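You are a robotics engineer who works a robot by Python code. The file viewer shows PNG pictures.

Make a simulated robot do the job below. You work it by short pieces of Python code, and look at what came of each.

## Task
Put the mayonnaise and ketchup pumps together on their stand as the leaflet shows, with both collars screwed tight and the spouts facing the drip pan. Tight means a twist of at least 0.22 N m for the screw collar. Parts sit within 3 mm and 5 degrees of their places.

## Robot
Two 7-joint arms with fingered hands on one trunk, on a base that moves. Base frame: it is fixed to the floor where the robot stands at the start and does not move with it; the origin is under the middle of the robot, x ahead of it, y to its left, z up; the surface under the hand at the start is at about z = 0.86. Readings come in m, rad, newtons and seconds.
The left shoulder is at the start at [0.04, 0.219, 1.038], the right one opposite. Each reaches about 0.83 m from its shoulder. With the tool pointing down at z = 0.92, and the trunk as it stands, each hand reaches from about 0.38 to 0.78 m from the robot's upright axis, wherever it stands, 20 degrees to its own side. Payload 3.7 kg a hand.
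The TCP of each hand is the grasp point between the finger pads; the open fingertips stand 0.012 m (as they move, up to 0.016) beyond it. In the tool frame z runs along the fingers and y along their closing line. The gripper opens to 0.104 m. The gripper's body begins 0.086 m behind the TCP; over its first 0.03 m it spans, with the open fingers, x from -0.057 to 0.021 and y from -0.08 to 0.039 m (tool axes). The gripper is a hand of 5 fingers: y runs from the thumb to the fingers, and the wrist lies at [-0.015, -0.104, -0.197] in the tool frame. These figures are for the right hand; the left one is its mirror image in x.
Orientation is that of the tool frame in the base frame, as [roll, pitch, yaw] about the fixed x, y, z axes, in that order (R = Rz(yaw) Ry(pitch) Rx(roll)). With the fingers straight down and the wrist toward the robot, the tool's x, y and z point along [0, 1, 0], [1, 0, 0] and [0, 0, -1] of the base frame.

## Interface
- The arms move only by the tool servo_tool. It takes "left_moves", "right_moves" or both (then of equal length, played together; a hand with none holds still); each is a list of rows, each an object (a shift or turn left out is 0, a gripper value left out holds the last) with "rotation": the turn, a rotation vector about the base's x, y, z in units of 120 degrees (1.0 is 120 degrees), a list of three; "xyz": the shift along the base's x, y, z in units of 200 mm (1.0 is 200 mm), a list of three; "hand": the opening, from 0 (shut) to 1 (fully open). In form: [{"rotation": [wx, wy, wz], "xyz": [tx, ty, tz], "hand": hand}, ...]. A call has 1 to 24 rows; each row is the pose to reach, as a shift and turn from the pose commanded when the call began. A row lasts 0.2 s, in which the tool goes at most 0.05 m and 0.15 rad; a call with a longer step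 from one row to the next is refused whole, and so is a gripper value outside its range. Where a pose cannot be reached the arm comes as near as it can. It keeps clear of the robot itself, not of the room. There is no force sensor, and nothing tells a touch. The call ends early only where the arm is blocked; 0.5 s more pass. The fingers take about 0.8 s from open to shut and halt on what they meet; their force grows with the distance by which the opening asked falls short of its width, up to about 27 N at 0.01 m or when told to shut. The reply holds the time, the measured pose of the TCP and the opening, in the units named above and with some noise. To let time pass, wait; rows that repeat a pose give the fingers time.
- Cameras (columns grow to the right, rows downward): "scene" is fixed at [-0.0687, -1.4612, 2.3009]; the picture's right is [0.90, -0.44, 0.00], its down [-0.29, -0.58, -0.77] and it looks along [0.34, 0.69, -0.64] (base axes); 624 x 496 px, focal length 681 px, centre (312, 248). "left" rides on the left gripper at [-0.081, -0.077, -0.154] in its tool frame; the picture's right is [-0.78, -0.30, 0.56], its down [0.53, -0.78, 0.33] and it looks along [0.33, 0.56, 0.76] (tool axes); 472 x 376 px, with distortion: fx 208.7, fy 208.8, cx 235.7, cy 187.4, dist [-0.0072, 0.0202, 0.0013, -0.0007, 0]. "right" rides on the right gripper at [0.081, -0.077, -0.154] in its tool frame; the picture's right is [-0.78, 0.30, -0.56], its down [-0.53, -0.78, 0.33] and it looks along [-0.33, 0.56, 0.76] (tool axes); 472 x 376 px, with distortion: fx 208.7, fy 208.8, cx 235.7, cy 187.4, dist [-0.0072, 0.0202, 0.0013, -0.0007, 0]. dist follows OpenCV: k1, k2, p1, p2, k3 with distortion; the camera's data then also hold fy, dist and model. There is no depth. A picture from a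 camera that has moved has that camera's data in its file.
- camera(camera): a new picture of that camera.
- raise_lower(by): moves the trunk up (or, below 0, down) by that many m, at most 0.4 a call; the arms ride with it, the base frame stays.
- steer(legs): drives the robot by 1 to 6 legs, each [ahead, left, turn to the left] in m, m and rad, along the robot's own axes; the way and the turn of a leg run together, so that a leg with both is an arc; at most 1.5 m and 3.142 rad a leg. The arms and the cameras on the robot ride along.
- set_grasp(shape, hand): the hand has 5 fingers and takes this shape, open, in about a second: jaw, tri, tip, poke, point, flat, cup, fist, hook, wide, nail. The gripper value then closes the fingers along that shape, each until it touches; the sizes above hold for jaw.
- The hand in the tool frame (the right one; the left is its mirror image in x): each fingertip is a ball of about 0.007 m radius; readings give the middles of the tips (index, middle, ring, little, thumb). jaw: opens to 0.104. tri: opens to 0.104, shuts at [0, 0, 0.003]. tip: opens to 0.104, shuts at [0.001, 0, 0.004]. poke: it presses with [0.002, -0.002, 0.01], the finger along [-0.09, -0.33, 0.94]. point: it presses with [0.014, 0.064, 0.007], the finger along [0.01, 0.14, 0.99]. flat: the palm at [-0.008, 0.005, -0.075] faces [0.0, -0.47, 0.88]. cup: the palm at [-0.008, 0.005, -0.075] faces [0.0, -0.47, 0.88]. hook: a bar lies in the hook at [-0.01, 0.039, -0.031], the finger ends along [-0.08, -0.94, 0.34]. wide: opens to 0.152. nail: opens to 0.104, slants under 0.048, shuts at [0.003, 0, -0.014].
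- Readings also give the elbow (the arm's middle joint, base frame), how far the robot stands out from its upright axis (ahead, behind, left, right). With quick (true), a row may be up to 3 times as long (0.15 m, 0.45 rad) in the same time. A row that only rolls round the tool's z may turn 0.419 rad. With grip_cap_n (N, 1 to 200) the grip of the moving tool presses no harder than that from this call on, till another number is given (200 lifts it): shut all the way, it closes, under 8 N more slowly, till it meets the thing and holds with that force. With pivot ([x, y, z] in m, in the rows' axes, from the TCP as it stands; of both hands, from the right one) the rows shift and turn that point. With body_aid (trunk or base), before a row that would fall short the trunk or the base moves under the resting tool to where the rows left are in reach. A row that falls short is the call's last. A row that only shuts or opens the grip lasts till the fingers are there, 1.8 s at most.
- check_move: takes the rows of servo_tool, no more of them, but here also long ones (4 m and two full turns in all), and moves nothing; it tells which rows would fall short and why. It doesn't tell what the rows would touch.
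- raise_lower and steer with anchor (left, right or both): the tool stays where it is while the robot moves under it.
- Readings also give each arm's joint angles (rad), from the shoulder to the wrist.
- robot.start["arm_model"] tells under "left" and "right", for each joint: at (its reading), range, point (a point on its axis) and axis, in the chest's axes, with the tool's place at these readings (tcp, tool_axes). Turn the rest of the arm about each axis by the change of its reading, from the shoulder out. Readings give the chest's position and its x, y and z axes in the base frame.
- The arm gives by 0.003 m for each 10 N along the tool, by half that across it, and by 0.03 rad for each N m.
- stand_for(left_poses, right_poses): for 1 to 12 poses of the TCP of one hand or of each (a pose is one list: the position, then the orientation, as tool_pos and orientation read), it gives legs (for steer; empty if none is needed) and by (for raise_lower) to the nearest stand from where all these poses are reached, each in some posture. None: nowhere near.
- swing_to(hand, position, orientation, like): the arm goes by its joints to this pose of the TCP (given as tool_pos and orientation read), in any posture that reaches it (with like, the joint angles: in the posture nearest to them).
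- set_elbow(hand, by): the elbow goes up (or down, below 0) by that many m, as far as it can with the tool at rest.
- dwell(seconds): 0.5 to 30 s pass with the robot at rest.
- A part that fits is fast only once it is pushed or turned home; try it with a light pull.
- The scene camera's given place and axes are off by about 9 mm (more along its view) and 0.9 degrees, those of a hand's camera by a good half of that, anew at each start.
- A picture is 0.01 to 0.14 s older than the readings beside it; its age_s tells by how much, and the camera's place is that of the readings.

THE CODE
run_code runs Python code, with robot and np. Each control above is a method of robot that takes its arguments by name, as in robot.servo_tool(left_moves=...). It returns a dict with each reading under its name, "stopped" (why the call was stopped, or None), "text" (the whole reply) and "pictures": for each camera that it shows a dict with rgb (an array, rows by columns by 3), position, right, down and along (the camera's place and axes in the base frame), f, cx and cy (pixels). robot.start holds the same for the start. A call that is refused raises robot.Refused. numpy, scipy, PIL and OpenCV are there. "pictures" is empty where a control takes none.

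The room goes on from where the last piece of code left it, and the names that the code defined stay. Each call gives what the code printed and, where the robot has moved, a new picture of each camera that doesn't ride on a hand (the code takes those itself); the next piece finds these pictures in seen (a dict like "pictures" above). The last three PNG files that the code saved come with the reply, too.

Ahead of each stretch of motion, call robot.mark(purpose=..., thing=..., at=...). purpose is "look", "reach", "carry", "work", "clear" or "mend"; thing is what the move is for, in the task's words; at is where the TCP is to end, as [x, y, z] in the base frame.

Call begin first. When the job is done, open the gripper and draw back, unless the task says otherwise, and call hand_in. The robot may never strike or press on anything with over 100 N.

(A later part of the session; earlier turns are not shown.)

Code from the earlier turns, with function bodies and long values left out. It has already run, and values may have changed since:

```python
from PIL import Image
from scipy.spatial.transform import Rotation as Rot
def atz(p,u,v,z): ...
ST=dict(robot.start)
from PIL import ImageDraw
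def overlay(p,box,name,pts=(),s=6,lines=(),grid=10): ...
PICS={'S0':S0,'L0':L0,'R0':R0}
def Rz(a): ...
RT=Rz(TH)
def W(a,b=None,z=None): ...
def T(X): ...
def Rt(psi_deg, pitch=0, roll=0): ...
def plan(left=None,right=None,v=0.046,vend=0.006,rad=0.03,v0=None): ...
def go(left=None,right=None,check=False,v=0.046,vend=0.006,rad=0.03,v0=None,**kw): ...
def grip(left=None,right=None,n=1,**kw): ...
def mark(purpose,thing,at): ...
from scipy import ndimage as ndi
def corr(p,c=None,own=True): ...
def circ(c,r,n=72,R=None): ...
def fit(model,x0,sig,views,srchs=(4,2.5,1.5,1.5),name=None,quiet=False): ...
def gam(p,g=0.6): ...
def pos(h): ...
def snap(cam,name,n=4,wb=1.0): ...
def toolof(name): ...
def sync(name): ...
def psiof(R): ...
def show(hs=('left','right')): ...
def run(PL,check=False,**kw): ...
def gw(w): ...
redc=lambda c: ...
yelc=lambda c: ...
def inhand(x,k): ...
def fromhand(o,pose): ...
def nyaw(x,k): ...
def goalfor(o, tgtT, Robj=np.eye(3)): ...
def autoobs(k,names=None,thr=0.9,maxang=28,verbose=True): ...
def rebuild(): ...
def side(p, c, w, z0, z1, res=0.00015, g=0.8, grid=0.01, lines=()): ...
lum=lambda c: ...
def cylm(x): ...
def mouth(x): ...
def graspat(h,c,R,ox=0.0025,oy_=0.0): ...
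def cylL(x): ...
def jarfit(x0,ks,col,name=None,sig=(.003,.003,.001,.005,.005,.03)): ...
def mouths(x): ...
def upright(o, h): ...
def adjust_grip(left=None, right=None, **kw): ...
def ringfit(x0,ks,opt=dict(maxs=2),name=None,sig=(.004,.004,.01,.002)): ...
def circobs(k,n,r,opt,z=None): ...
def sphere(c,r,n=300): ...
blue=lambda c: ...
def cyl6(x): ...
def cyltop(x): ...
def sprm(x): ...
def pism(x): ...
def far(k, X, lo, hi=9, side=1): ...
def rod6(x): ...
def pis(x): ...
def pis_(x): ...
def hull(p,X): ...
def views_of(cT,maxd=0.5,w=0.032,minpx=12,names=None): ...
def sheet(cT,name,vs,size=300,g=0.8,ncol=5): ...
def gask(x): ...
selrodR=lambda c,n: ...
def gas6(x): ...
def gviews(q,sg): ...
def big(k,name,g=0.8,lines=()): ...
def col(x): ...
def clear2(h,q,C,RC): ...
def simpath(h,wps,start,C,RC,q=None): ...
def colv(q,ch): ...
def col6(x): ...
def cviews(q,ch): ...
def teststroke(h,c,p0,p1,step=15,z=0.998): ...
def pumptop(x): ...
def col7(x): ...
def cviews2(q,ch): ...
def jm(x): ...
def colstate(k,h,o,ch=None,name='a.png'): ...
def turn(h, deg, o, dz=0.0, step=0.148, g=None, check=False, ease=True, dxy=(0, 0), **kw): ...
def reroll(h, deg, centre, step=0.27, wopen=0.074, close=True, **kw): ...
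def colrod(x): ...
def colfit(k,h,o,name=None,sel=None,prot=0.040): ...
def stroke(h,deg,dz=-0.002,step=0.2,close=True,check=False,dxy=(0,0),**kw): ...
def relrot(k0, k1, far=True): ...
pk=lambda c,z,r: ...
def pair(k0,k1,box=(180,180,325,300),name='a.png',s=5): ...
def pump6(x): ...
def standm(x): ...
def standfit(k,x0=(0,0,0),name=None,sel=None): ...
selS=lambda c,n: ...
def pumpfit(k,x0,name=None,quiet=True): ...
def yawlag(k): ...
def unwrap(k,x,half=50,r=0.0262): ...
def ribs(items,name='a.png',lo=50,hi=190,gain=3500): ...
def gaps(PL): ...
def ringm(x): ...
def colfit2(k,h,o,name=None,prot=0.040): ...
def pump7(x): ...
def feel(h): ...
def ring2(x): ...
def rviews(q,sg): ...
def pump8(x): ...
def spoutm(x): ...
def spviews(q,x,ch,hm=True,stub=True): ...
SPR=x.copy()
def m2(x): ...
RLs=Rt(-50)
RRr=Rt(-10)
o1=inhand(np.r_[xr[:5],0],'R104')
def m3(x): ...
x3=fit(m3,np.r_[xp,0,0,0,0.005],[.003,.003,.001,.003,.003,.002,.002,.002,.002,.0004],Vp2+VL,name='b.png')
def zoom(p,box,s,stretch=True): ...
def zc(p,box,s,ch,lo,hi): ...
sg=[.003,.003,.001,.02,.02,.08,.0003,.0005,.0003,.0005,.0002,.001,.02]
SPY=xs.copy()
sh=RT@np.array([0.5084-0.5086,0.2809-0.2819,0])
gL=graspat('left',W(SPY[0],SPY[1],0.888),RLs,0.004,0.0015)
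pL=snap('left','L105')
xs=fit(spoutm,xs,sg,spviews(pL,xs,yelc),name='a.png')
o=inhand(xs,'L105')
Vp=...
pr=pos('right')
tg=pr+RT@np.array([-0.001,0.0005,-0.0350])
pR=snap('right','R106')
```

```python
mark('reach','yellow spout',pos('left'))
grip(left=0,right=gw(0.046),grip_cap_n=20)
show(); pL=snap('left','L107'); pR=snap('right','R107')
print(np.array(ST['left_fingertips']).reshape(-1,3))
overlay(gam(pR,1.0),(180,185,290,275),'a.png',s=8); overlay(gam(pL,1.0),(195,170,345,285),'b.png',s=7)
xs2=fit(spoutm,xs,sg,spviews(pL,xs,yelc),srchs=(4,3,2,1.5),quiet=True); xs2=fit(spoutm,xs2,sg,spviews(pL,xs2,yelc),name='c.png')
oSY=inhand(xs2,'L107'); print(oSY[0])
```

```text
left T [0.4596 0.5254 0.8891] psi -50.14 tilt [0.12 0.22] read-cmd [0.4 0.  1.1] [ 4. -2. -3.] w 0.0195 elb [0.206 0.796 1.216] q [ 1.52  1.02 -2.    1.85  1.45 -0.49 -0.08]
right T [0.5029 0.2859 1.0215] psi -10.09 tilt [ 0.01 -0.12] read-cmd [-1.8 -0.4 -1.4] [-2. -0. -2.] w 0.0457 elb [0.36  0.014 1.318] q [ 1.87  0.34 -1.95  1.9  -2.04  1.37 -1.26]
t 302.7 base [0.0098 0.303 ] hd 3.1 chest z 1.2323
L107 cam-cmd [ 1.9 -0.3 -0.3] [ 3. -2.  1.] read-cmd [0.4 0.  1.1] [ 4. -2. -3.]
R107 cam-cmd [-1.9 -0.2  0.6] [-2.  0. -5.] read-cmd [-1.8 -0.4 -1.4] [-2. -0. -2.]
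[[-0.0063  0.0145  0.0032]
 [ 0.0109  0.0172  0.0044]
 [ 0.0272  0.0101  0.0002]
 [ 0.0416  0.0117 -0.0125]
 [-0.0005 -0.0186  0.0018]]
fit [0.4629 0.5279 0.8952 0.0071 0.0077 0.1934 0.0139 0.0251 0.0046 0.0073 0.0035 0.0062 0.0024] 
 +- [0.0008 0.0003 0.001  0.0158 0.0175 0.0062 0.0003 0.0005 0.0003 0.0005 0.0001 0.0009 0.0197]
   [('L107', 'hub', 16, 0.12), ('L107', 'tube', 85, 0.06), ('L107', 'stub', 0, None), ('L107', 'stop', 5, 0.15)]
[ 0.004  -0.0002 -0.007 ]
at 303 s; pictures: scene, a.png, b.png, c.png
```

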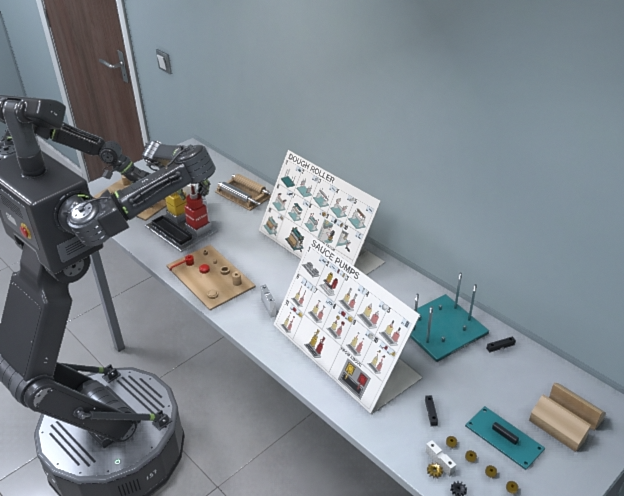

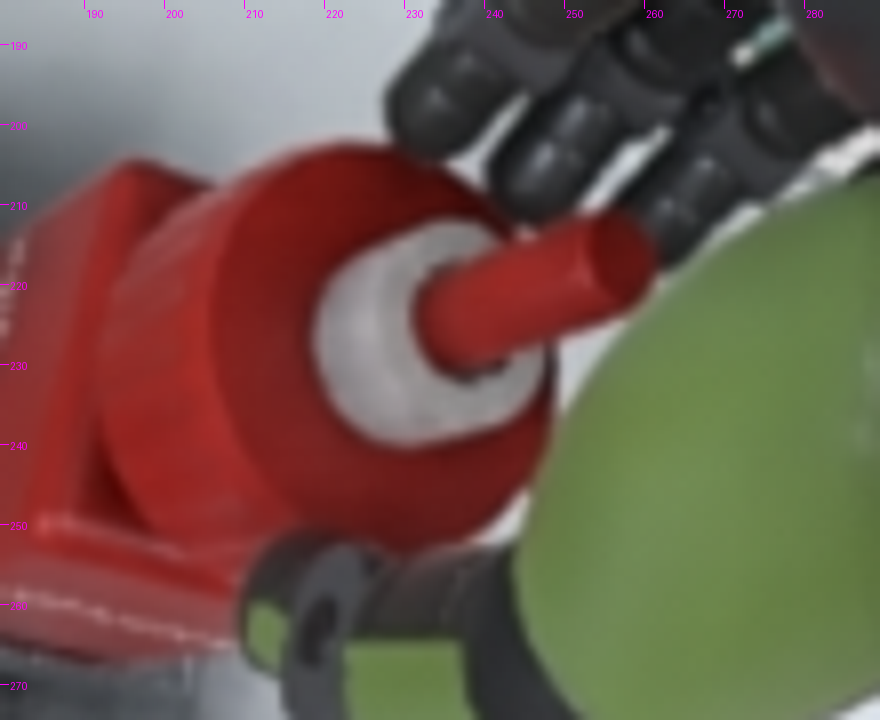

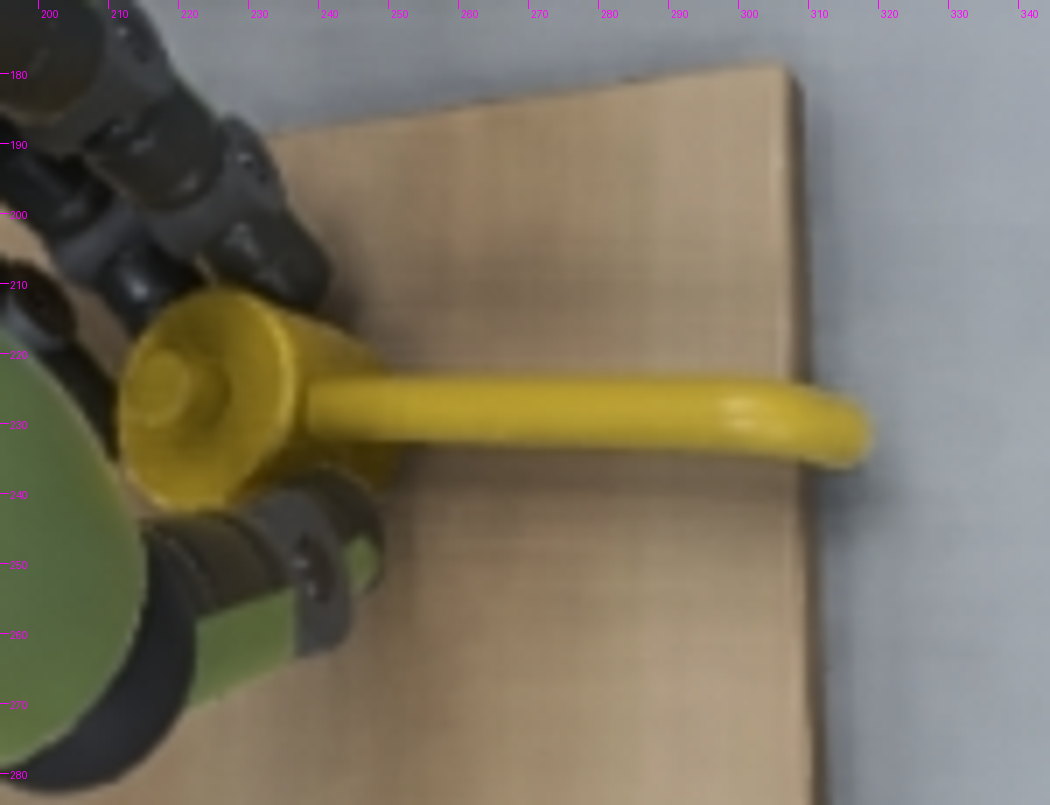

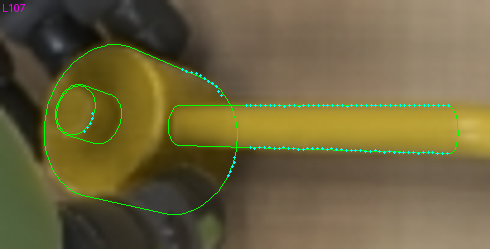

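```python
xs2=fit(spoutm,xs2,sg,spviews(pL,xs2,yelc,hm=False)[:2]+[(pL,'top',dict(maxs=2,minG=2,chan=lum,pol=1,hm=False,sel=lambda c,n:n[0]>0.5 and abs(c[1]-227)>5,w=0.5))],name='c.png')
oSY=inhand(xs2,'L107'); print(oSY[0])
sync('L107'); sync('R107')
YAW=0.025
hovL,RL2=goalfor(oSY,(0.5037,0.3947,1.114),Rz(YAW)); print(T(hovL),psiof(RL2),RT.T@RL2[:,2])
RRs=Rt(-55); hovR=graspat('right',W(SPR[0],SPR[1],0.935),RRs,0.004)
pl=T(pos('left')); pr=T(pos('right'))
PL=plan(left=[(W(pl[0],pl[1],0.94),None,None),(W(0.47,0.505,1.11),RL2,None),(hovL,RL2,None)],
        right=[(W(pr[0],pr[1],1.092),None,None),(W(0.42,0.18,1.08),Rt(-35),gw(0.046)),(hovR+[0,0,0.03],RRs,gw(0.046)),(hovR,RRs,gw(0.046))],v0=0.012)
print(len(PL['left']),gaps(PL)); run(PL,check=True)
for a,b in zip(PL['left'],PL['right']): print(T(a[0]),T(b[0]))
```

```text
fit [0.4631 0.5279 0.8955 0.0123 0.006  0.1926 0.014  0.0253 0.0046 0.0073 0.0035 0.0062 0.001 ] 
 +- [0.0007 0.0001 0.0009 0.0112 0.0149 0.0054 0.0001 0.0004 0.0003 0.0005 0.0001 0.0008 0.0196]
   [('L107', 'hub', 82, 0.11), ('L107', 'tube', 85, 0.06), ('L107', 'top', 24, 0.58)]
[ 0.0041 -0.     -0.0072]
[0.5002 0.3925 1.1068] -59.63258017509057 [ 0.0067 -0.0107 -0.9999]
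11 [0.163, 0.165, 0.161, 0.159, 0.171, 0.161, 0.132, 0.113, 0.102, 0.096, 0.093]
11 rows: in reach
[0.46   0.5253 0.905 ] [0.5034 0.2861 1.0406]
[0.4603 0.5247 0.9342] [0.5028 0.2853 1.0722]
[0.462  0.5213 0.9735] [0.4829 0.2601 1.0891]
[0.4643 0.5165 1.0136] [0.4584 0.2289 1.0855]
[0.4667 0.5117 1.0538] [0.434  0.1978 1.0817]
[0.4696 0.505  1.0934] [0.4141 0.1767 1.0609]
[0.4786 0.4729 1.1091] [0.4005 0.1681 1.0221]
[0.4871 0.4416 1.1082] [0.3894 0.1613 0.989 ]
[0.4935 0.4177 1.1075] [0.3833 0.1576 0.963 ]
[0.4979 0.4014 1.107 ] [0.3813 0.1563 0.9449]
[0.5002 0.3925 1.1068] [0.3813 0.1563 0.935 ]
at 303 s; pictures: scene, c.png
```

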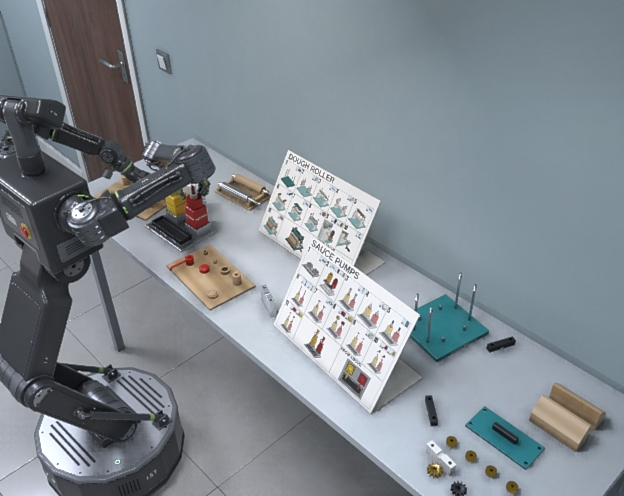

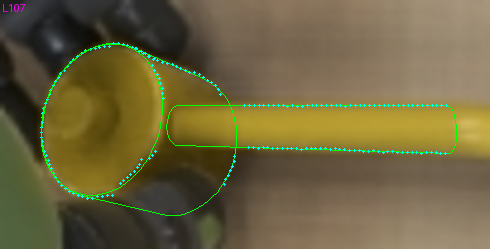

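```python
xs3=xs2.copy(); xs3[3:5]*=0.3; oSY=inhand(xs3,'L107')
hovL,RL2=goalfor(oSY,(0.5037,0.3947,1.114),Rz(YAW))
PL=plan(left=[(W(pl[0],pl[1],0.94),None,None),(W(0.47,0.505,1.11),RL2,None),(hovL,RL2,None)],
        right=[(W(pr[0],pr[1],1.096),None,None),(W(0.42,0.18,1.085),Rt(-35),gw(0.046)),(hovR+[0,0,0.03],RRs,gw(0.046)),(hovR,RRs,gw(0.046))],v0=0.012)
mark('carry','yellow spout',hovL)
run(PL); show()
pL=snap('left','L108'); pR=snap('right','R108'); big('L108','l.png'); big('R108','r.png')
```

```text
left T [0.4996 0.3897 1.1072] psi -59.71 tilt [ 0.01 -0.36] read-cmd [-0.7 -2.9  0.5] [-4.  3. -1.] w 0.0182 elb [0.277 0.723 1.308] q [ 1.88  0.68 -1.75  1.74  1.86 -0.9  -0.08]
right T [0.3844 0.1565 0.9351] psi -54.61 tilt [ 0.43 -0.02] read-cmd [3.1 0.2 0.1] [-0. -8.  7.] w 0.0455 elb [ 0.36  -0.022  1.269] q [ 1.74  0.46 -2.13  2.25 -1.98  1.72 -0.3 ]
t 305.6 base [0.0098 0.303 ] hd 3.1 chest z 1.2316
L108 cam-cmd [ 1.1 -2.7  1.6] [-4.  2. -2.] read-cmd [-0.7 -2.9  0.5] [-4.  3. -1.]
R108 cam-cmd [3.8 0.2 1.8] [ 1. -7.  6.] read-cmd [3.1 0.2 0.1] [-0. -8.  7.]
at 306 s; pictures: scene, l.png, r.png
```

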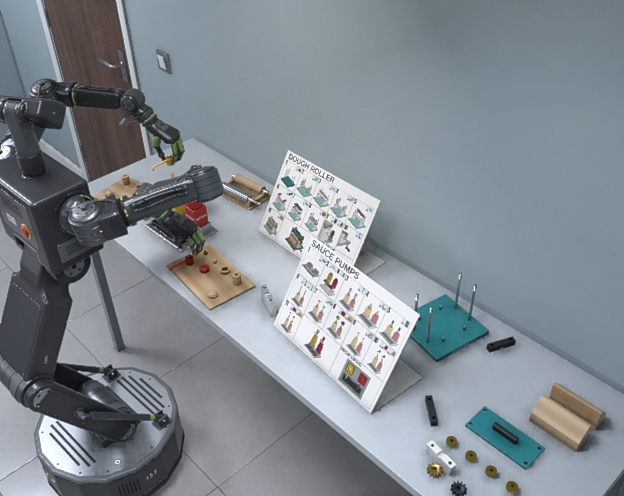

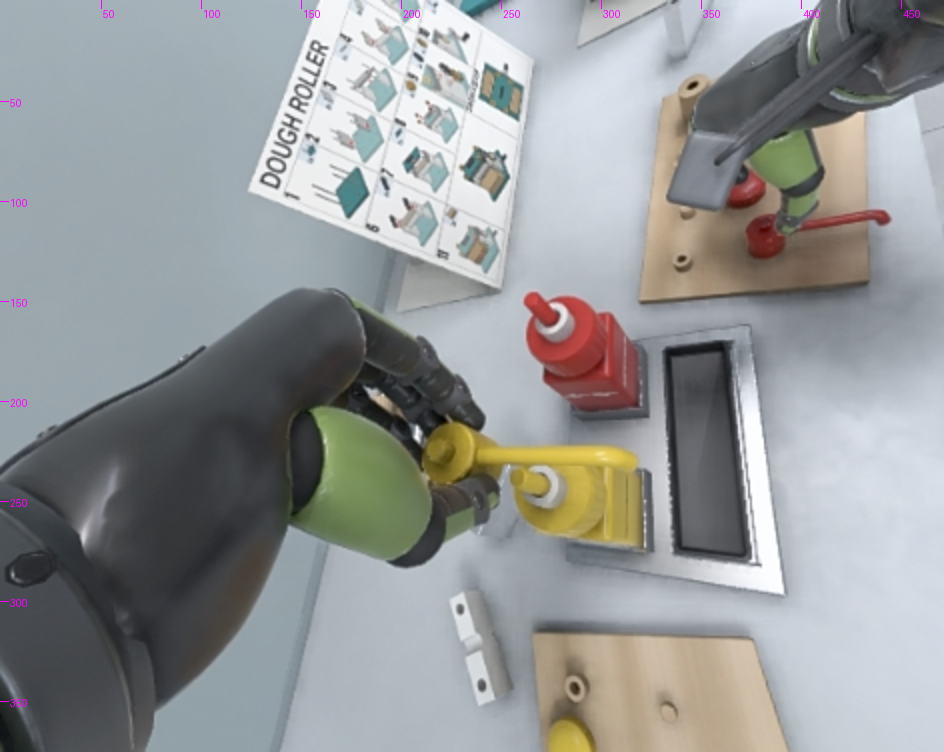

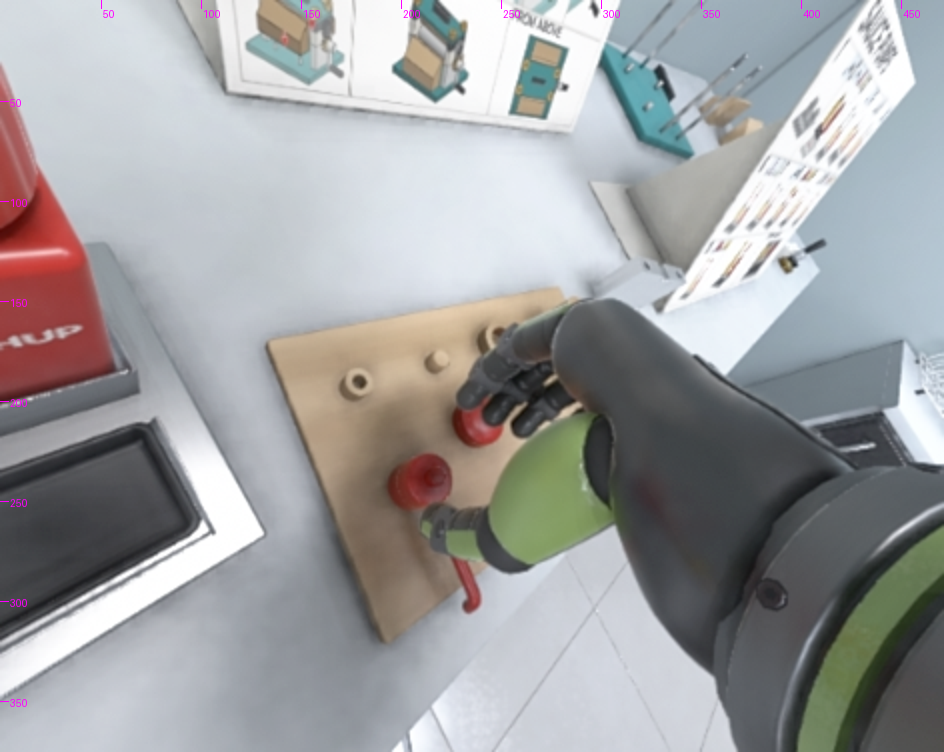

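```python
xh=np.r_[fromhand(oSY,toolof('L108')),xs2[6:]]
sg2=[.002,.002,.0007,.04,.04,.05,.0002,.0004,.0003,.0005,.0002,.001,.01]
def Vh(q,x): 
    V=spviews(q,x,yelc,hm=False)[:2]
    s0=V[1][2]['sel']; V[1][2]['sel']=lambda c,n:s0(c,n) and (n[1]<0 or c[0]<258)
    return V
xh=fit(spoutm,xh,sg2,Vh(pL,xh),name='a.png'); print(inhand(xh,'L108')[0],oSY[0])
overlay(gam(pL,1.0),(205,200,325,275),'b.png',s=10,lines=[circ(W(0.5037,0.3947,1.0525),0.0057),circ(W(0.5045,0.394,1.008),0.026),circ(W(0.5045,0.394,1.0225),0.012)])
overlay(gam(pL,1.0),(318,342,348,370),'c.png',s=16)
```

```text
fit [ 0.5043  0.3926  1.1146  0.0439 -0.0083  0.0443  0.0139  0.0253  0.0046  0.0073  0.0033  0.0064  0.0008] 
 +- [0.0007 0.0002 0.0006 0.016  0.0302 0.0096 0.0001 0.0004 0.0003 0.0005 0.0001 0.0008 0.0099]
   [('L108', 'hub', 80, 0.17), ('L108', 'tube', 47, 0.07)]
[ 0.0044  0.0004 -0.0072] [ 0.0041 -0.     -0.0072]
at 306 s; pictures: a.png, b.png, c.png
```

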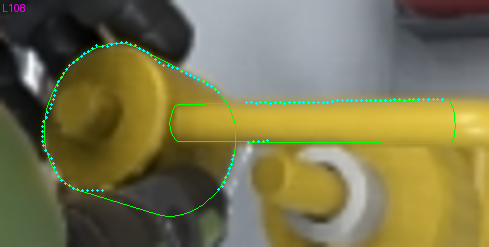

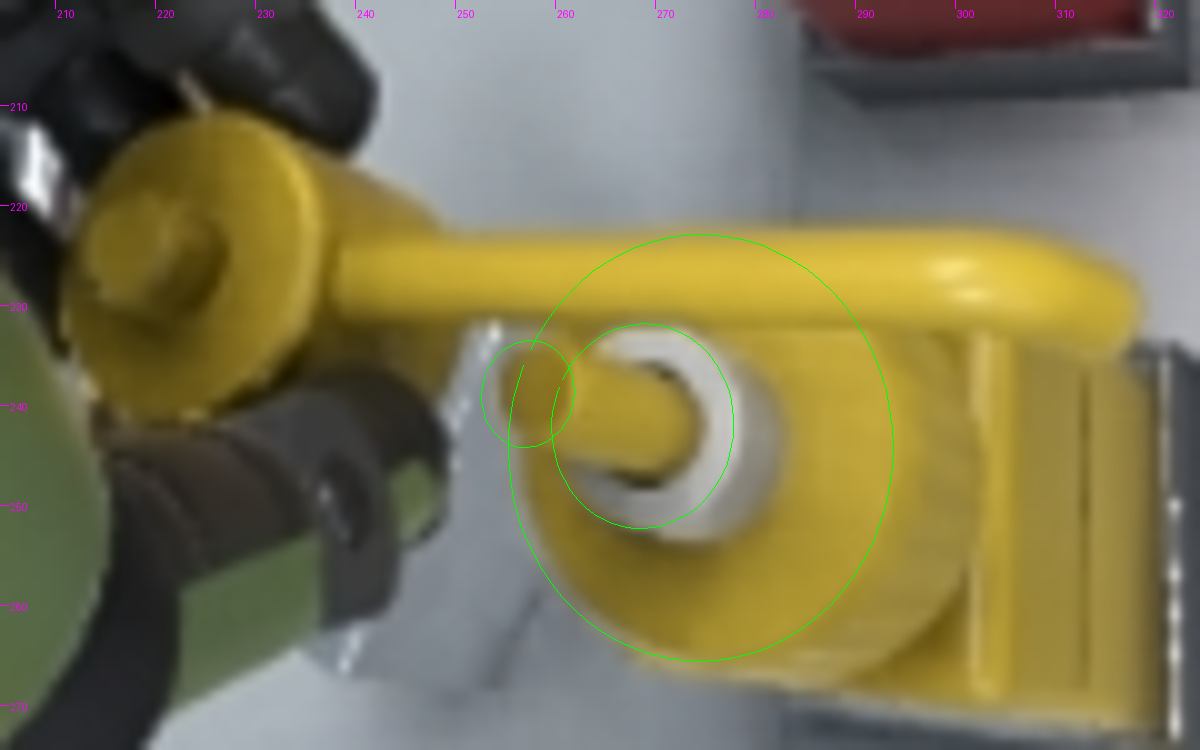

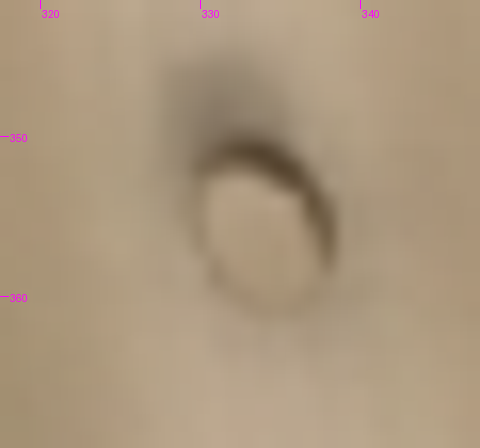

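```python
a=PICS['L107']['rgb']; b=PICS['L108']['rgb']; box=(205,203,262,250); s=16
def zz(r,g=1.0): return Image.fromarray(np.clip(255*(r[box[1]:box[3],box[0]:box[2]]/255.)**0.7*g,0,255).astype(np.uint8)).resize(((box[2]-box[0])*s,(box[3]-box[1])*s),Image.BICUBIC)
im=Image.new('RGB',((box[2]-box[0])*s*2,(box[3]-box[1])*s))
for i,r in enumerate((a,b)):
    t=zz(r); d=ImageDraw.Draw(t)
    for u in range(210,262,10): d.line([((u-box[0]+.5)*s,0),((u-box[0]+.5)*s,t.size[1])],fill=(0,0,255))
    for v in range(210,250,10): d.line([(0,(v-box[1]+.5)*s),(t.size[0],(v-box[1]+.5)*s)],fill=(0,0,255))
    im.paste(t,(i*t.size[0],0))
im.save('a.png')
def pegm(x): return {'top':circ(W(x[0],x[1],x[2]),x[3]),'out':np.r_[circ(W(x[0],x[1],x[2]),x[3]),circ(W(x[0],x[1],0.869),x[3])]}
c=T(atz(pL,333.7,356.5,0.878)); print(c)
for z in (0.874,0.877,0.88): print(z,T(atz(pL,333.7,356.5,z)))
overlay(gam(pL,1.0),(318,342,348,370),'c.png',s=16,lines=[circ(W(*c),0.0057),circ(W(c[0],c[1],0.869),0.0057)])
```

```text
[0.4611 0.527  0.878 ]
0.874 [0.4619 0.5281 0.874 ]
0.877 [0.4613 0.5272 0.877 ]
0.88 [0.4607 0.5264 0.88  ]
at 306 s; pictures: a.png, c.png
```

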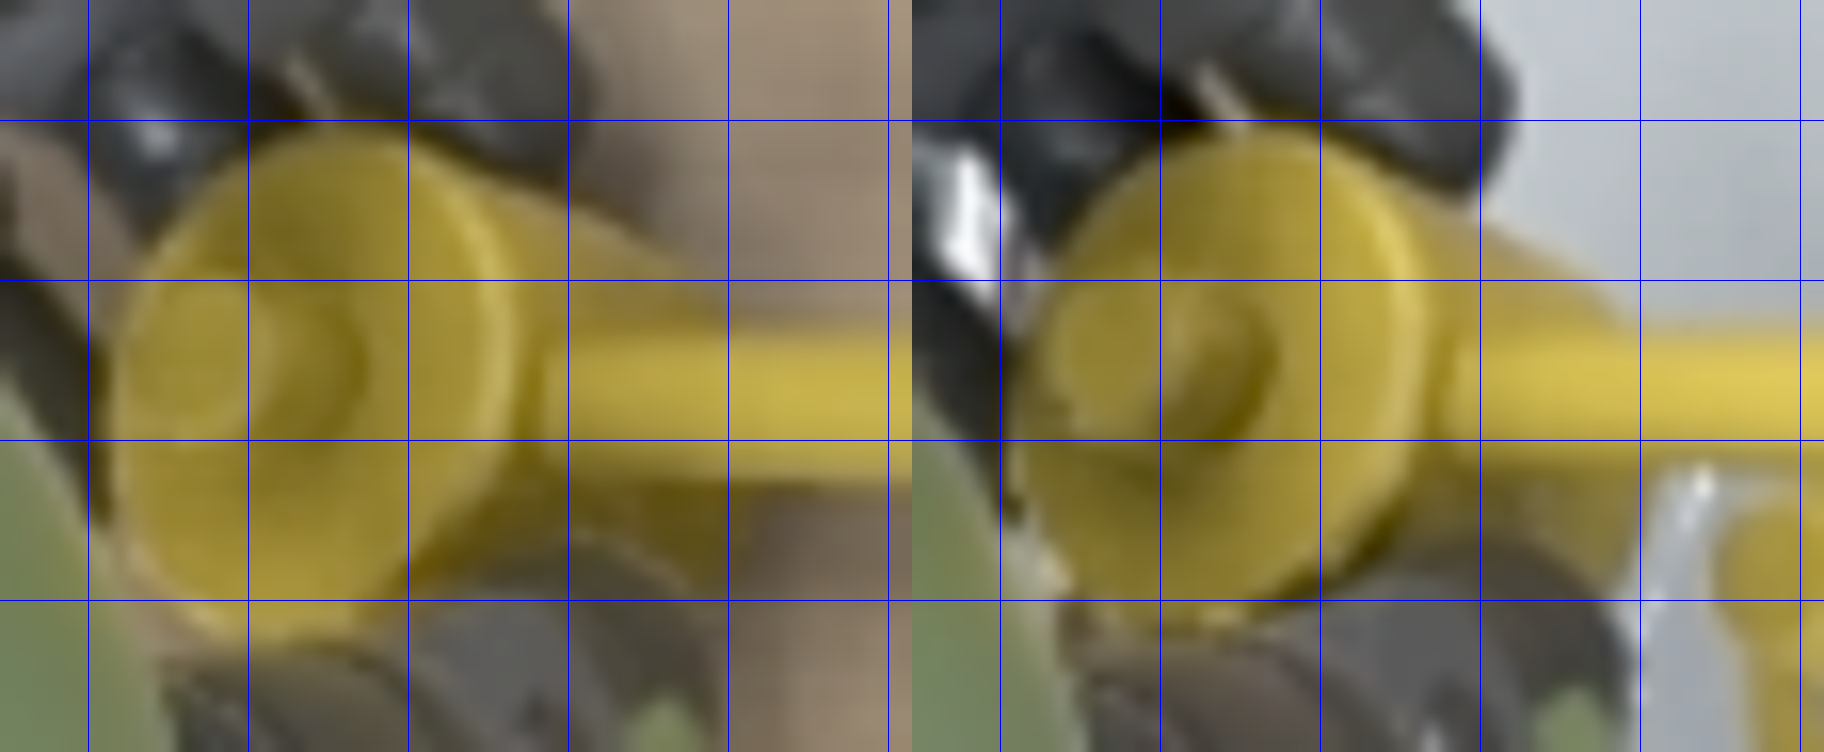

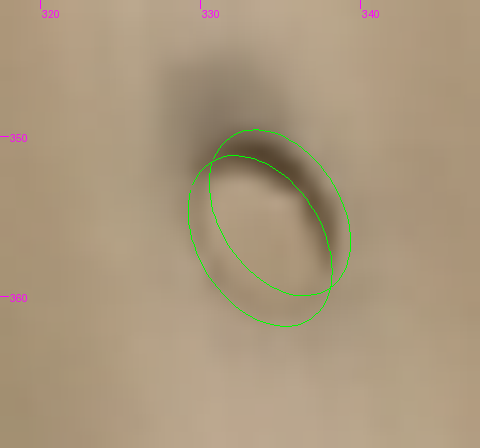

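```python
def VY(q,tube_all=False):
    return [(q,'hub',dict(maxs=2.5,minG=4,chan=yelc,pol=1,hm=False,sel=lambda c,n:(c[1]<221.5 and c[0]>232) or (c[0]>246 and 233<c[1]<239))),
            (q,'top',dict(maxs=2.5,minG=4,chan=yelc,pol=1,hm=False,sel=lambda c,n:(c[0]<230 and c[1]<225) or (c[0]<224 and c[1]>=225))),
            (q,'top',dict(maxs=2,minG=2,chan=lum,pol=1,hm=False,sel=lambda c,n:n[0]>0.3 and c[1]>233,w=0.5)),
            (q,'stub',dict(maxs=2,minG=1.5,chan=lum,pol=-1,hm=False,sel=lambda c,n:n[0]>0.6,w=0.5)),
            (q,'tube',dict(maxs=2.5,minG=4,chan=yelc,pol=1,hm=False,sel=lambda c,n:abs(n[1])>0.95 and c[0]>252 and (tube_all or n[1]<0 or c[0]<257)))]
q7=corr(PICS['L107'])
f7=fit(spoutm,xs2,sg2,VY(q7,True),name='a.png'); f8=fit(spoutm,xh,sg2,VY(pL),name='b.png')
for f,k in((f7,'L107'),(f8,'L108')):
    o=inhand(f,k); print(k,o[0],'axis',o[1][:,2],'bottom',o[0]-0.025*o[1][:,2],'tube',-o[1][:,0])
def pump9(x):
    d=pump8(x[:6]); d['rflat']=circ(W(x[3],x[4],x[5]),0.0049)
    d['ring']=circ(W(x[6],x[7],x[2]+0.0145),0.012); d['ringo']=np.r_[d['ring'],circ(W(x[6],x[7],x[2]),0.012)]
    d['coll']=np.r_[d['top'],circ(W(x[0],x[1],x[2]-0.028),0.026)]; return d
Vp=[(pL,'top',dict(maxs=3,minG=4,chan=yelc,pol=1,hm=False,sel=lambda c,n:c[0]<266 and c[1]>245)),
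    (pL,'top',dict(maxs=2,minG=1.5,chan=lum,pol=1,hm=False,sel=lambda c,n:n[0]>0.3 and c[1]>235,w=0.7)),
    (pL,'rod',dict(maxs=3,minG=4,chan=yelc,pol=1,hm=False,sel=lambda c,n:(c[0]<259 and c[1]<242) or (262<c[0]<266 and n[1]>0))),
    (pL,'rflat',dict(maxs=2,minG=1.5,chan=lum,pol=-1,hm=False,sel=lambda c,n:n[0]>0.5,w=0.7)),
    (pL,'ringo',dict(maxs=3,minG=4,chan=yelc,pol=-1,hm=False,sel=lambda c,n:c[1]>235 and c[0]>264))]
xp=fit(pump9,[0.5035,0.3945,1.008,0.502,0.3945,1.0518,0.5035,0.3945],[.003,.003,.001,.003,.003,.001,.003,.003],Vp,name='c.png')
```

```text
fit [0.4631 0.5281 0.8955 0.0052 0.0125 0.1932 0.014  0.0253 0.0046 0.0073 0.0035 0.006  0.0009] 
 +- [0.0006 0.0002 0.0006 0.0138 0.0194 0.005  0.0001 0.0004 0.0003 0.0005 0.0001 0.0008 0.0099]
   [('L107', 'hub', 26, 0.11), ('L107', 'top', 51, 0.11), ('L107', 'top', 13, 0.82), ('L107', 'stub', 10, 0.14), ('L107', 'tube', 88, 0.05)]
fit [ 0.5042  0.3927  1.1145  0.0405 -0.0138  0.0484  0.0139  0.0253  0.0046  0.0073  0.0033  0.0063  0.0009] 
 +- [0.0006 0.0002 0.0006 0.0139 0.0192 0.0069 0.0001 0.0004 0.0003 0.0005 0.0001 0.0008 0.0099]
   [('L108', 'hub', 25, 0.06), ('L108', 'top', 51, 0.21), ('L108', 'top', 13, 0.65), ('L108', 'stub', 10, 0.11), ('L108', 'tube', 48, 0.06)]
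L107 [ 0.0042 -0.0002 -0.0072] axis [ 0.0097  0.0105 -0.9999] bottom [ 0.0039 -0.0004  0.0178] tube [-0.8753 -0.4833 -0.0136]
L108 [ 0.0044  0.0003 -0.0071] axis [-0.0328  0.0334 -0.9989] bottom [ 0.0052 -0.0006  0.0179] tube [-0.8865 -0.4626  0.0136]
fit [0.5036 0.3931 1.0075 0.5024 0.3947 1.0517 0.504  0.3942] 
 +- [0.0004 0.0002 0.0009 0.0007 0.0004 0.001  0.0004 0.0002]
   [('L108', 'top', 21, 0.25), ('L108', 'top', 35, 0.13), ('L108', 'rod', 15, 0.11), ('L108', 'rflat', 10, 1.16), ('L108', 'ringo', 37, 0.07)]
at 306 s; pictures: a.png, b.png, c.png
```

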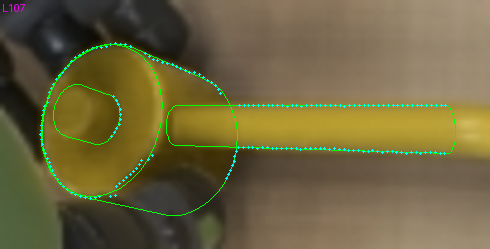

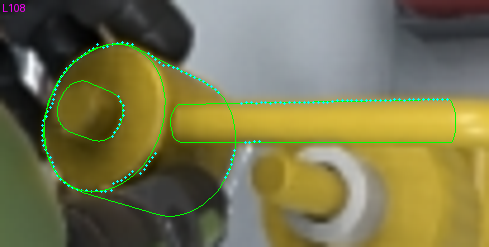

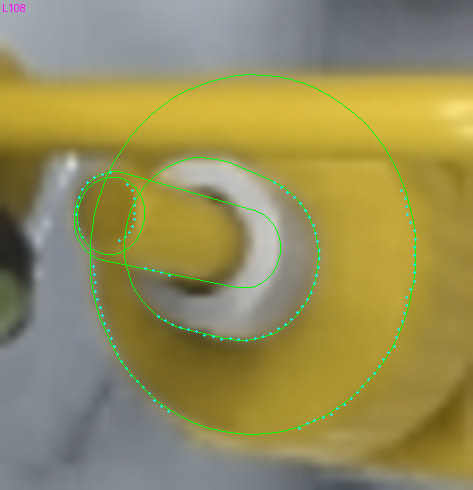

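```python
def lineedge(p,uv0,uv1,z,sr=3,pol=0,chan=lum):
    a,b=np.array(uv0,float),np.array(uv1,float); L=np.linalg.norm(b-a); d=(b-a)/L; n=np.array([d[1],-d[0]])
    t=np.arange(0,L,1.0); o=np.arange(-sr-2,sr+2.01,0.25); g=a+t[:,None,None]*d+o[None,:,None]*n
    im=chan(p['rgb'].astype(np.float32)); pr=ndi.map_coordinates(im,[g[...,1],g[...,0]],order=3,mode='nearest')
    gr=ndi.gaussian_filter1d(pr,1.6,axis=1,order=1); G=np.abs(gr) if pol==0 else pol*gr
    j=8+np.argmax(G[:,8:-8],1); U=a+t[:,None]*d+o[j][:,None]*n
    X=np.array([T(atz(p,u,v,z))[:2] for u,v in U]); k=np.ones(len(X),bool)
    for _ in range(3):
        m=X[k].mean(0); w=np.linalg.svd(X[k]-m)[2]; r=(X-m)@w[1]; k=np.abs(r)<max(2*np.std(r[k]),1e-4)
    ang=(np.arctan2(w[0][1],w[0][0])+np.pi/4)%(np.pi/2)-np.pi/4
    return m,ang,np.std(r[k])
overlay(gam(pL,1.0),(275,150,405,305),'a.png',s=6)
print(lineedge(pL,(364,178),(373.5,272),0.882),lineedge(pL,(332.5,182),(336,268),0.882),lineedge(pL,(375.5,170),(391.5,290),0.865),lineedge(pL,(340,276),(368,279),0.882))
xr_=fit(spoutm,SPR,sg,spviews(pR,SPR,redc),srchs=(4,3,2,1.5),quiet=True); xr_=fit(spoutm,xr_,sg,spviews(pR,xr_,redc),name='b.png')
```

```text
(array([0.4066, 0.3415]), np.float64(0.03191656801109177), np.float64(0.00017985170363866025)) (array([0.4578, 0.336 ]), np.float64(0.03882886623966231), np.float64(0.00029767621346651207)) (array([0.391 , 0.3488]), np.float64(0.031217044955057283), np.float64(0.00013479245582373047)) (array([0.4314, 0.4236]), np.float64(0.042802042500317494), np.float64(0.00038132104739358136))
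fit [ 0.3767  0.1551  0.8968  0.0011  0.0195 -0.1036  0.0136  0.0256  0.0049  0.0065  0.0033  0.007  -0.0215] 
 +- [0.0002 0.0006 0.0009 0.0159 0.0125 0.0141 0.0001 0.0005 0.0002 0.0005 0.0001 0.0009 0.0196]
   [('R108', 'hub', 70, 0.16), ('R108', 'tube', 36, 0.1), ('R108', 'stub', 0, None), ('R108', 'stop', 24, 0.45)]
at 306 s; pictures: a.png, b.png
```

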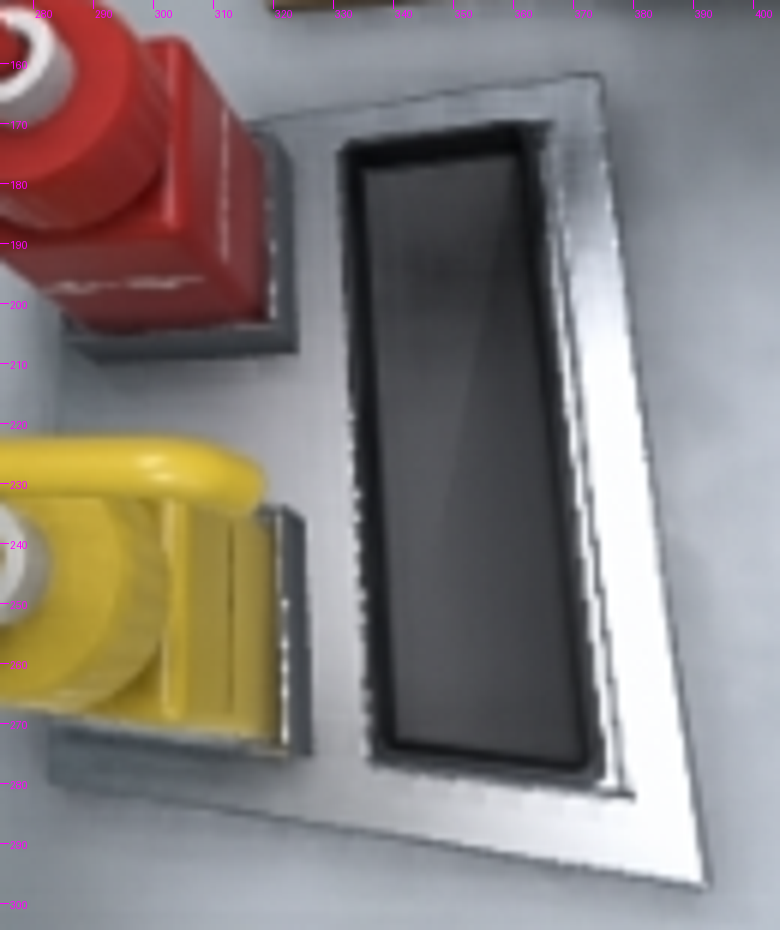

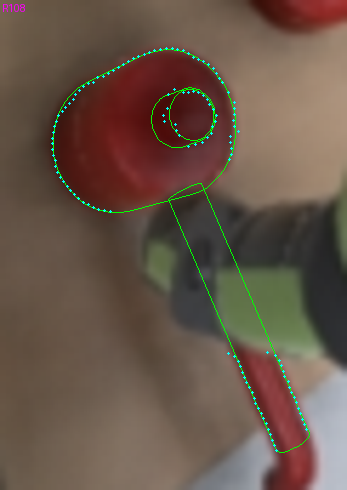

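```python
YAW=0.033; SPR=xr_.copy(); PY=xp.copy()
f=f8.copy(); f[3]=0.03; f[4]=-0.008
bot8=W(f8[:3])-0.025*(RT@Rot.from_rotvec(f8[3:6]).as_matrix())[:,2]
o=inhand(f,'L108'); p8,R8=toolof('L108'); oSYb=(R8.T@(bot8-p8),o[1]); print(oSYb[0])
sync('L108'); sync('R108')
RODY=np.array([0.503,0.3945,1.0517])
gL,RL3=goalfor(oSYb,RODY+[0,0,0.004],Rz(YAW)); print(T(gL),psiof(RL3),RT.T@RL3[:,2])
gR=graspat('right',W(SPR[0],SPR[1],0.889),RRs,0.004,0.001); print(T(gR))
PL=plan(left=[(gL+[0,0,0.012],RL3,None),(gL,RL3,None)],right=[(gR+[0,0,0.02],RRs,None),(gR,RRs,None)],v=0.014,vend=0.004,rad=0.005)
print(gaps(PL))
mark('carry','yellow spout',gL)
run(PL); show(); pL=snap('left','L109'); pR=snap('right','R109')
overlay(gam(pL,1.0),(205,200,325,285),'a.png',s=9); overlay(gam(pR,1.0),(195,185,290,310),'b.png',s=7)
```

```text
[ 0.0052 -0.0006  0.0179]
[0.4989 0.3921 1.0737] -60.55280975344596 [-0.0064 -0.0347 -0.9994]
[0.3794 0.1582 0.889 ]
[0.092, 0.092, 0.093, 0.094]
left T [0.4982 0.3938 1.0738] psi -60.76 tilt [-0.4 -2.1] read-cmd [-0.7  1.7  0.1] [-2.  0. -4.] w 0.0185 elb [0.279 0.73  1.292] q [ 1.81  0.7  -1.78  1.75  1.84 -0.82 -0.12]
right T [0.3791 0.1598 0.8907] psi -54.79 tilt [-0.4  -0.03] read-cmd [-0.2  1.7  1.7] [-1.  7.  4.] w 0.0455 elb [ 0.367 -0.006  1.244] q [ 1.64  0.41 -2.2   2.18 -2.07  1.67 -0.26]
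t 307.4 base [0.0098 0.303 ] hd 3.1 chest z 1.2333
L109 cam-cmd [-0.4  0.8  0.5] [-0.  1. -2.] read-cmd [-0.7  1.7  0.1] [-2.  0. -4.]
R109 cam-cmd [-1.9  1.1  2.1] [-0.  7.  5.] read-cmd [-0.2  1.7  1.7] [-1.  7.  4.]
at 307 s; pictures: scene, a.png, b.png
```

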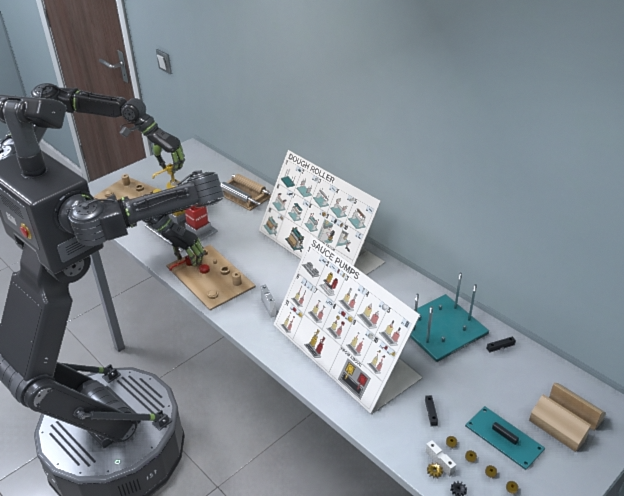

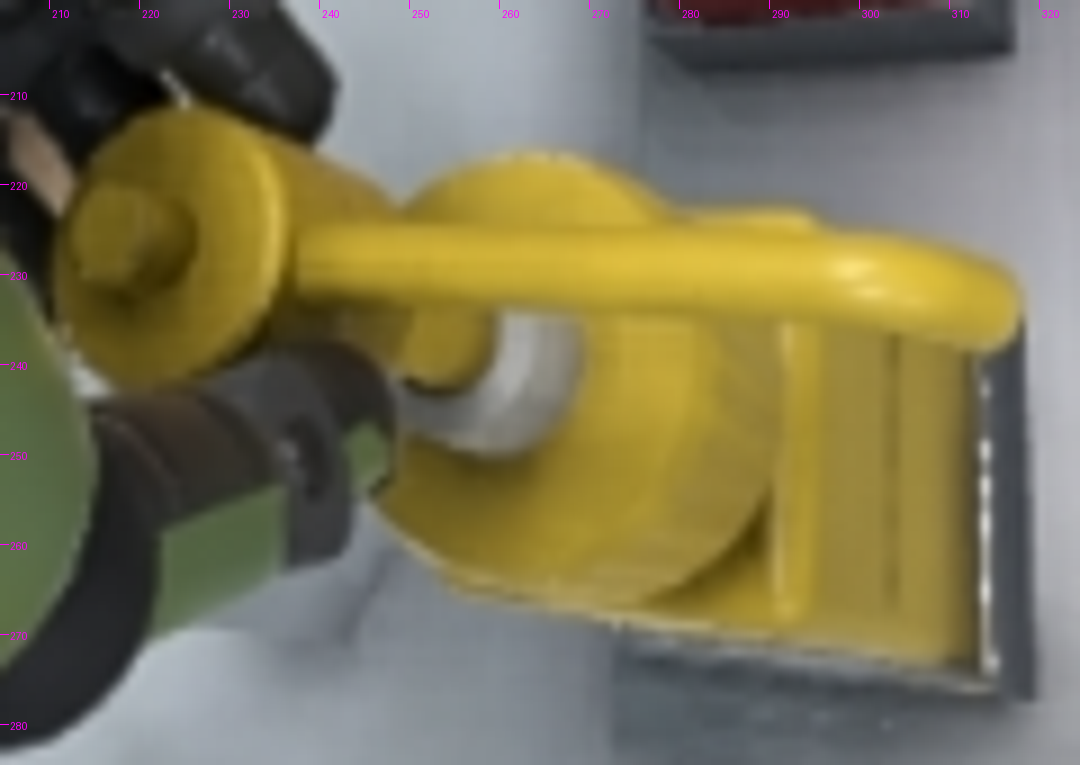

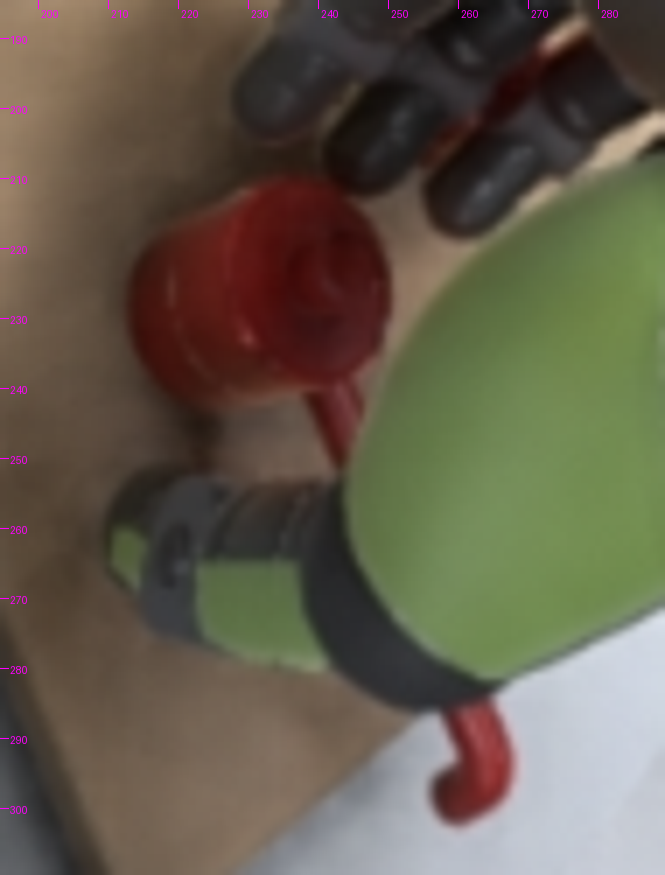

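```python
x0=np.r_[fromhand(inhand(f8,'L108'),toolof('L109')),f8[6:]]
V=VY(pL); V[-1]=(pL,'tube',dict(maxs=3,minG=1.5,chan=lum,pol=1,hm=False,sel=lambda c,n:abs(n[1])>0.95 and ((n[1]>0 and (240<c[0]<258 or 271<c[0]<290))),w=0.7))
V+=[(pL,'tube',dict(maxs=3,minG=4,chan=yelc,pol=1,hm=False,sel=lambda c,n:abs(n[1])>0.95 and ((n[1]>0 and 260<c[0]<268) or (n[1]<0 and c[0]>296))))]
V+=[(pL,'tube',dict(maxs=2.5,minG=1.2,chan=lum,pol=0,hm=False,sel=lambda c,n:n[1]<-0.95 and 240<c[0]<249,w=0.7))]
V[0]=(pL,'hub',dict(maxs=2.5,minG=4,chan=yelc,pol=1,hm=False,sel=lambda c,n:(c[1]<221.5 and c[0]>232)))
f9=fit(spoutm,x0,sg2,V,name='a.png')
for f,k in((f7,'L107'),(f8,'L108'),(f9,'L109')):
    o=inhand(f,k); print(k,o[0],'axis',o[1][:,2],'bottom',o[0]-0.025*o[1][:,2],'tube',-o[1][:,0]); print(np.array(PICS[k]['st']['left_fingertips']).reshape(-1,3)[[0,1,4]].ravel())
Vp=[(pL,'top',dict(maxs=3,minG=4,chan=yelc,pol=1,hm=False,sel=lambda c,n:(c[0]<253 and c[1]>256) or (c[1]<221 and 252<c[0]<266))),
    (pL,'top',dict(maxs=2,minG=1.2,chan=lum,pol=1,hm=False,sel=lambda c,n:n[0]>0.3 and c[1]>237,w=0.7)),
    (pL,'ringo',dict(maxs=3,minG=4,chan=yelc,pol=-1,hm=False,sel=lambda c,n:c[1]>236 and c[0]>251))]
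xp9=fit(pump9,PY,[.003,.003,.0003,.003,.003,.001,.003,.003],Vp,name='b.png')
print('bottom',T(W(f9[:3])-0.025*(RT@Rot.from_rotvec(f9[3:6]).as_matrix())[:,2]))
xr9=fit(spoutm,SPR,sg,spviews(pR,SPR,redc),srchs=(4,3,2,1.5),quiet=True); xr9=fit(spoutm,xr9,sg,spviews(pR,xr9,redc),name='c.png'); print(inhand(xr9,'R109')[0])
```

```text
fit [ 0.5027  0.3955  1.0808 -0.0002  0.0009  0.0106  0.0139  0.0253  0.0045  0.0073  0.0031  0.0063  0.0013] 
 +- [0.0006 0.0002 0.0006 0.0154 0.0215 0.0073 0.0001 0.0004 0.0003 0.0005 0.0001 0.0008 0.01  ]
   [('L109', 'hub', 18, 0.04), ('L109', 'top', 52, 0.18), ('L109', 'top', 14, 0.55), ('L109', 'stub', 10, 0.26), ('L109', 'tube', 36, 0.15), ('L109', 'tube', 8, 1.18), ('L109', 'tube', 9, 0.11)]
L107 [ 0.0042 -0.0002 -0.0072] axis [ 0.0097  0.0105 -0.9999] bottom [ 0.0039 -0.0004  0.0178] tube [-0.8753 -0.4833 -0.0136]
[-0.0063  0.0145  0.0032  0.0109  0.0172  0.0044 -0.0005 -0.0186  0.0018]
L108 [ 0.0044  0.0003 -0.0071] axis [-0.0328  0.0334 -0.9989] bottom [ 0.0052 -0.0006  0.0179] tube [-0.8865 -0.4626  0.0136]
[-0.0064  0.0134  0.0041  0.0109  0.0172  0.0044 -0.0005 -0.0186  0.0018]
L109 [ 0.0048 -0.     -0.0071] axis [-0.0225  0.0278 -0.9994] bottom [ 0.0053 -0.0007  0.0179] tube [-0.877  -0.4804  0.0063]
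[-0.0064  0.0134  0.0041  0.0109  0.0172  0.0044  0.0017 -0.0193  0.0021]
fit [0.504  0.3934 1.0074 0.5024 0.3947 1.0517 0.5043 0.3939] 
 +- [0.0003 0.0002 0.0003 0.003  0.003  0.001  0.0003 0.0002]
   [('L109', 'top', 23, 0.32), ('L109', 'top', 26, 0.21), ('L109', 'ringo', 28, 0.05)]
bottom [0.5027 0.3955 1.0558]
fit [ 0.3771  0.1541  0.8966  0.0052  0.0332 -0.1279  0.0134  0.0254  0.0048  0.0068  0.0033  0.006  -0.0152] 
 +- [0.0002 0.0007 0.0009 0.0169 0.0113 0.017  0.0001 0.0004 0.0002 0.0004 0.0001 0.0006 0.0192]
   [('R109', 'hub', 89, 0.22), ('R109', 'tube', 22, 0.1), ('R109', 'stub', 0, None), ('R109', 'stop', 19, 0.79)]
[-0.0041  0.0032 -0.0063]
at 307 s; pictures: a.png, b.png, c.png
```

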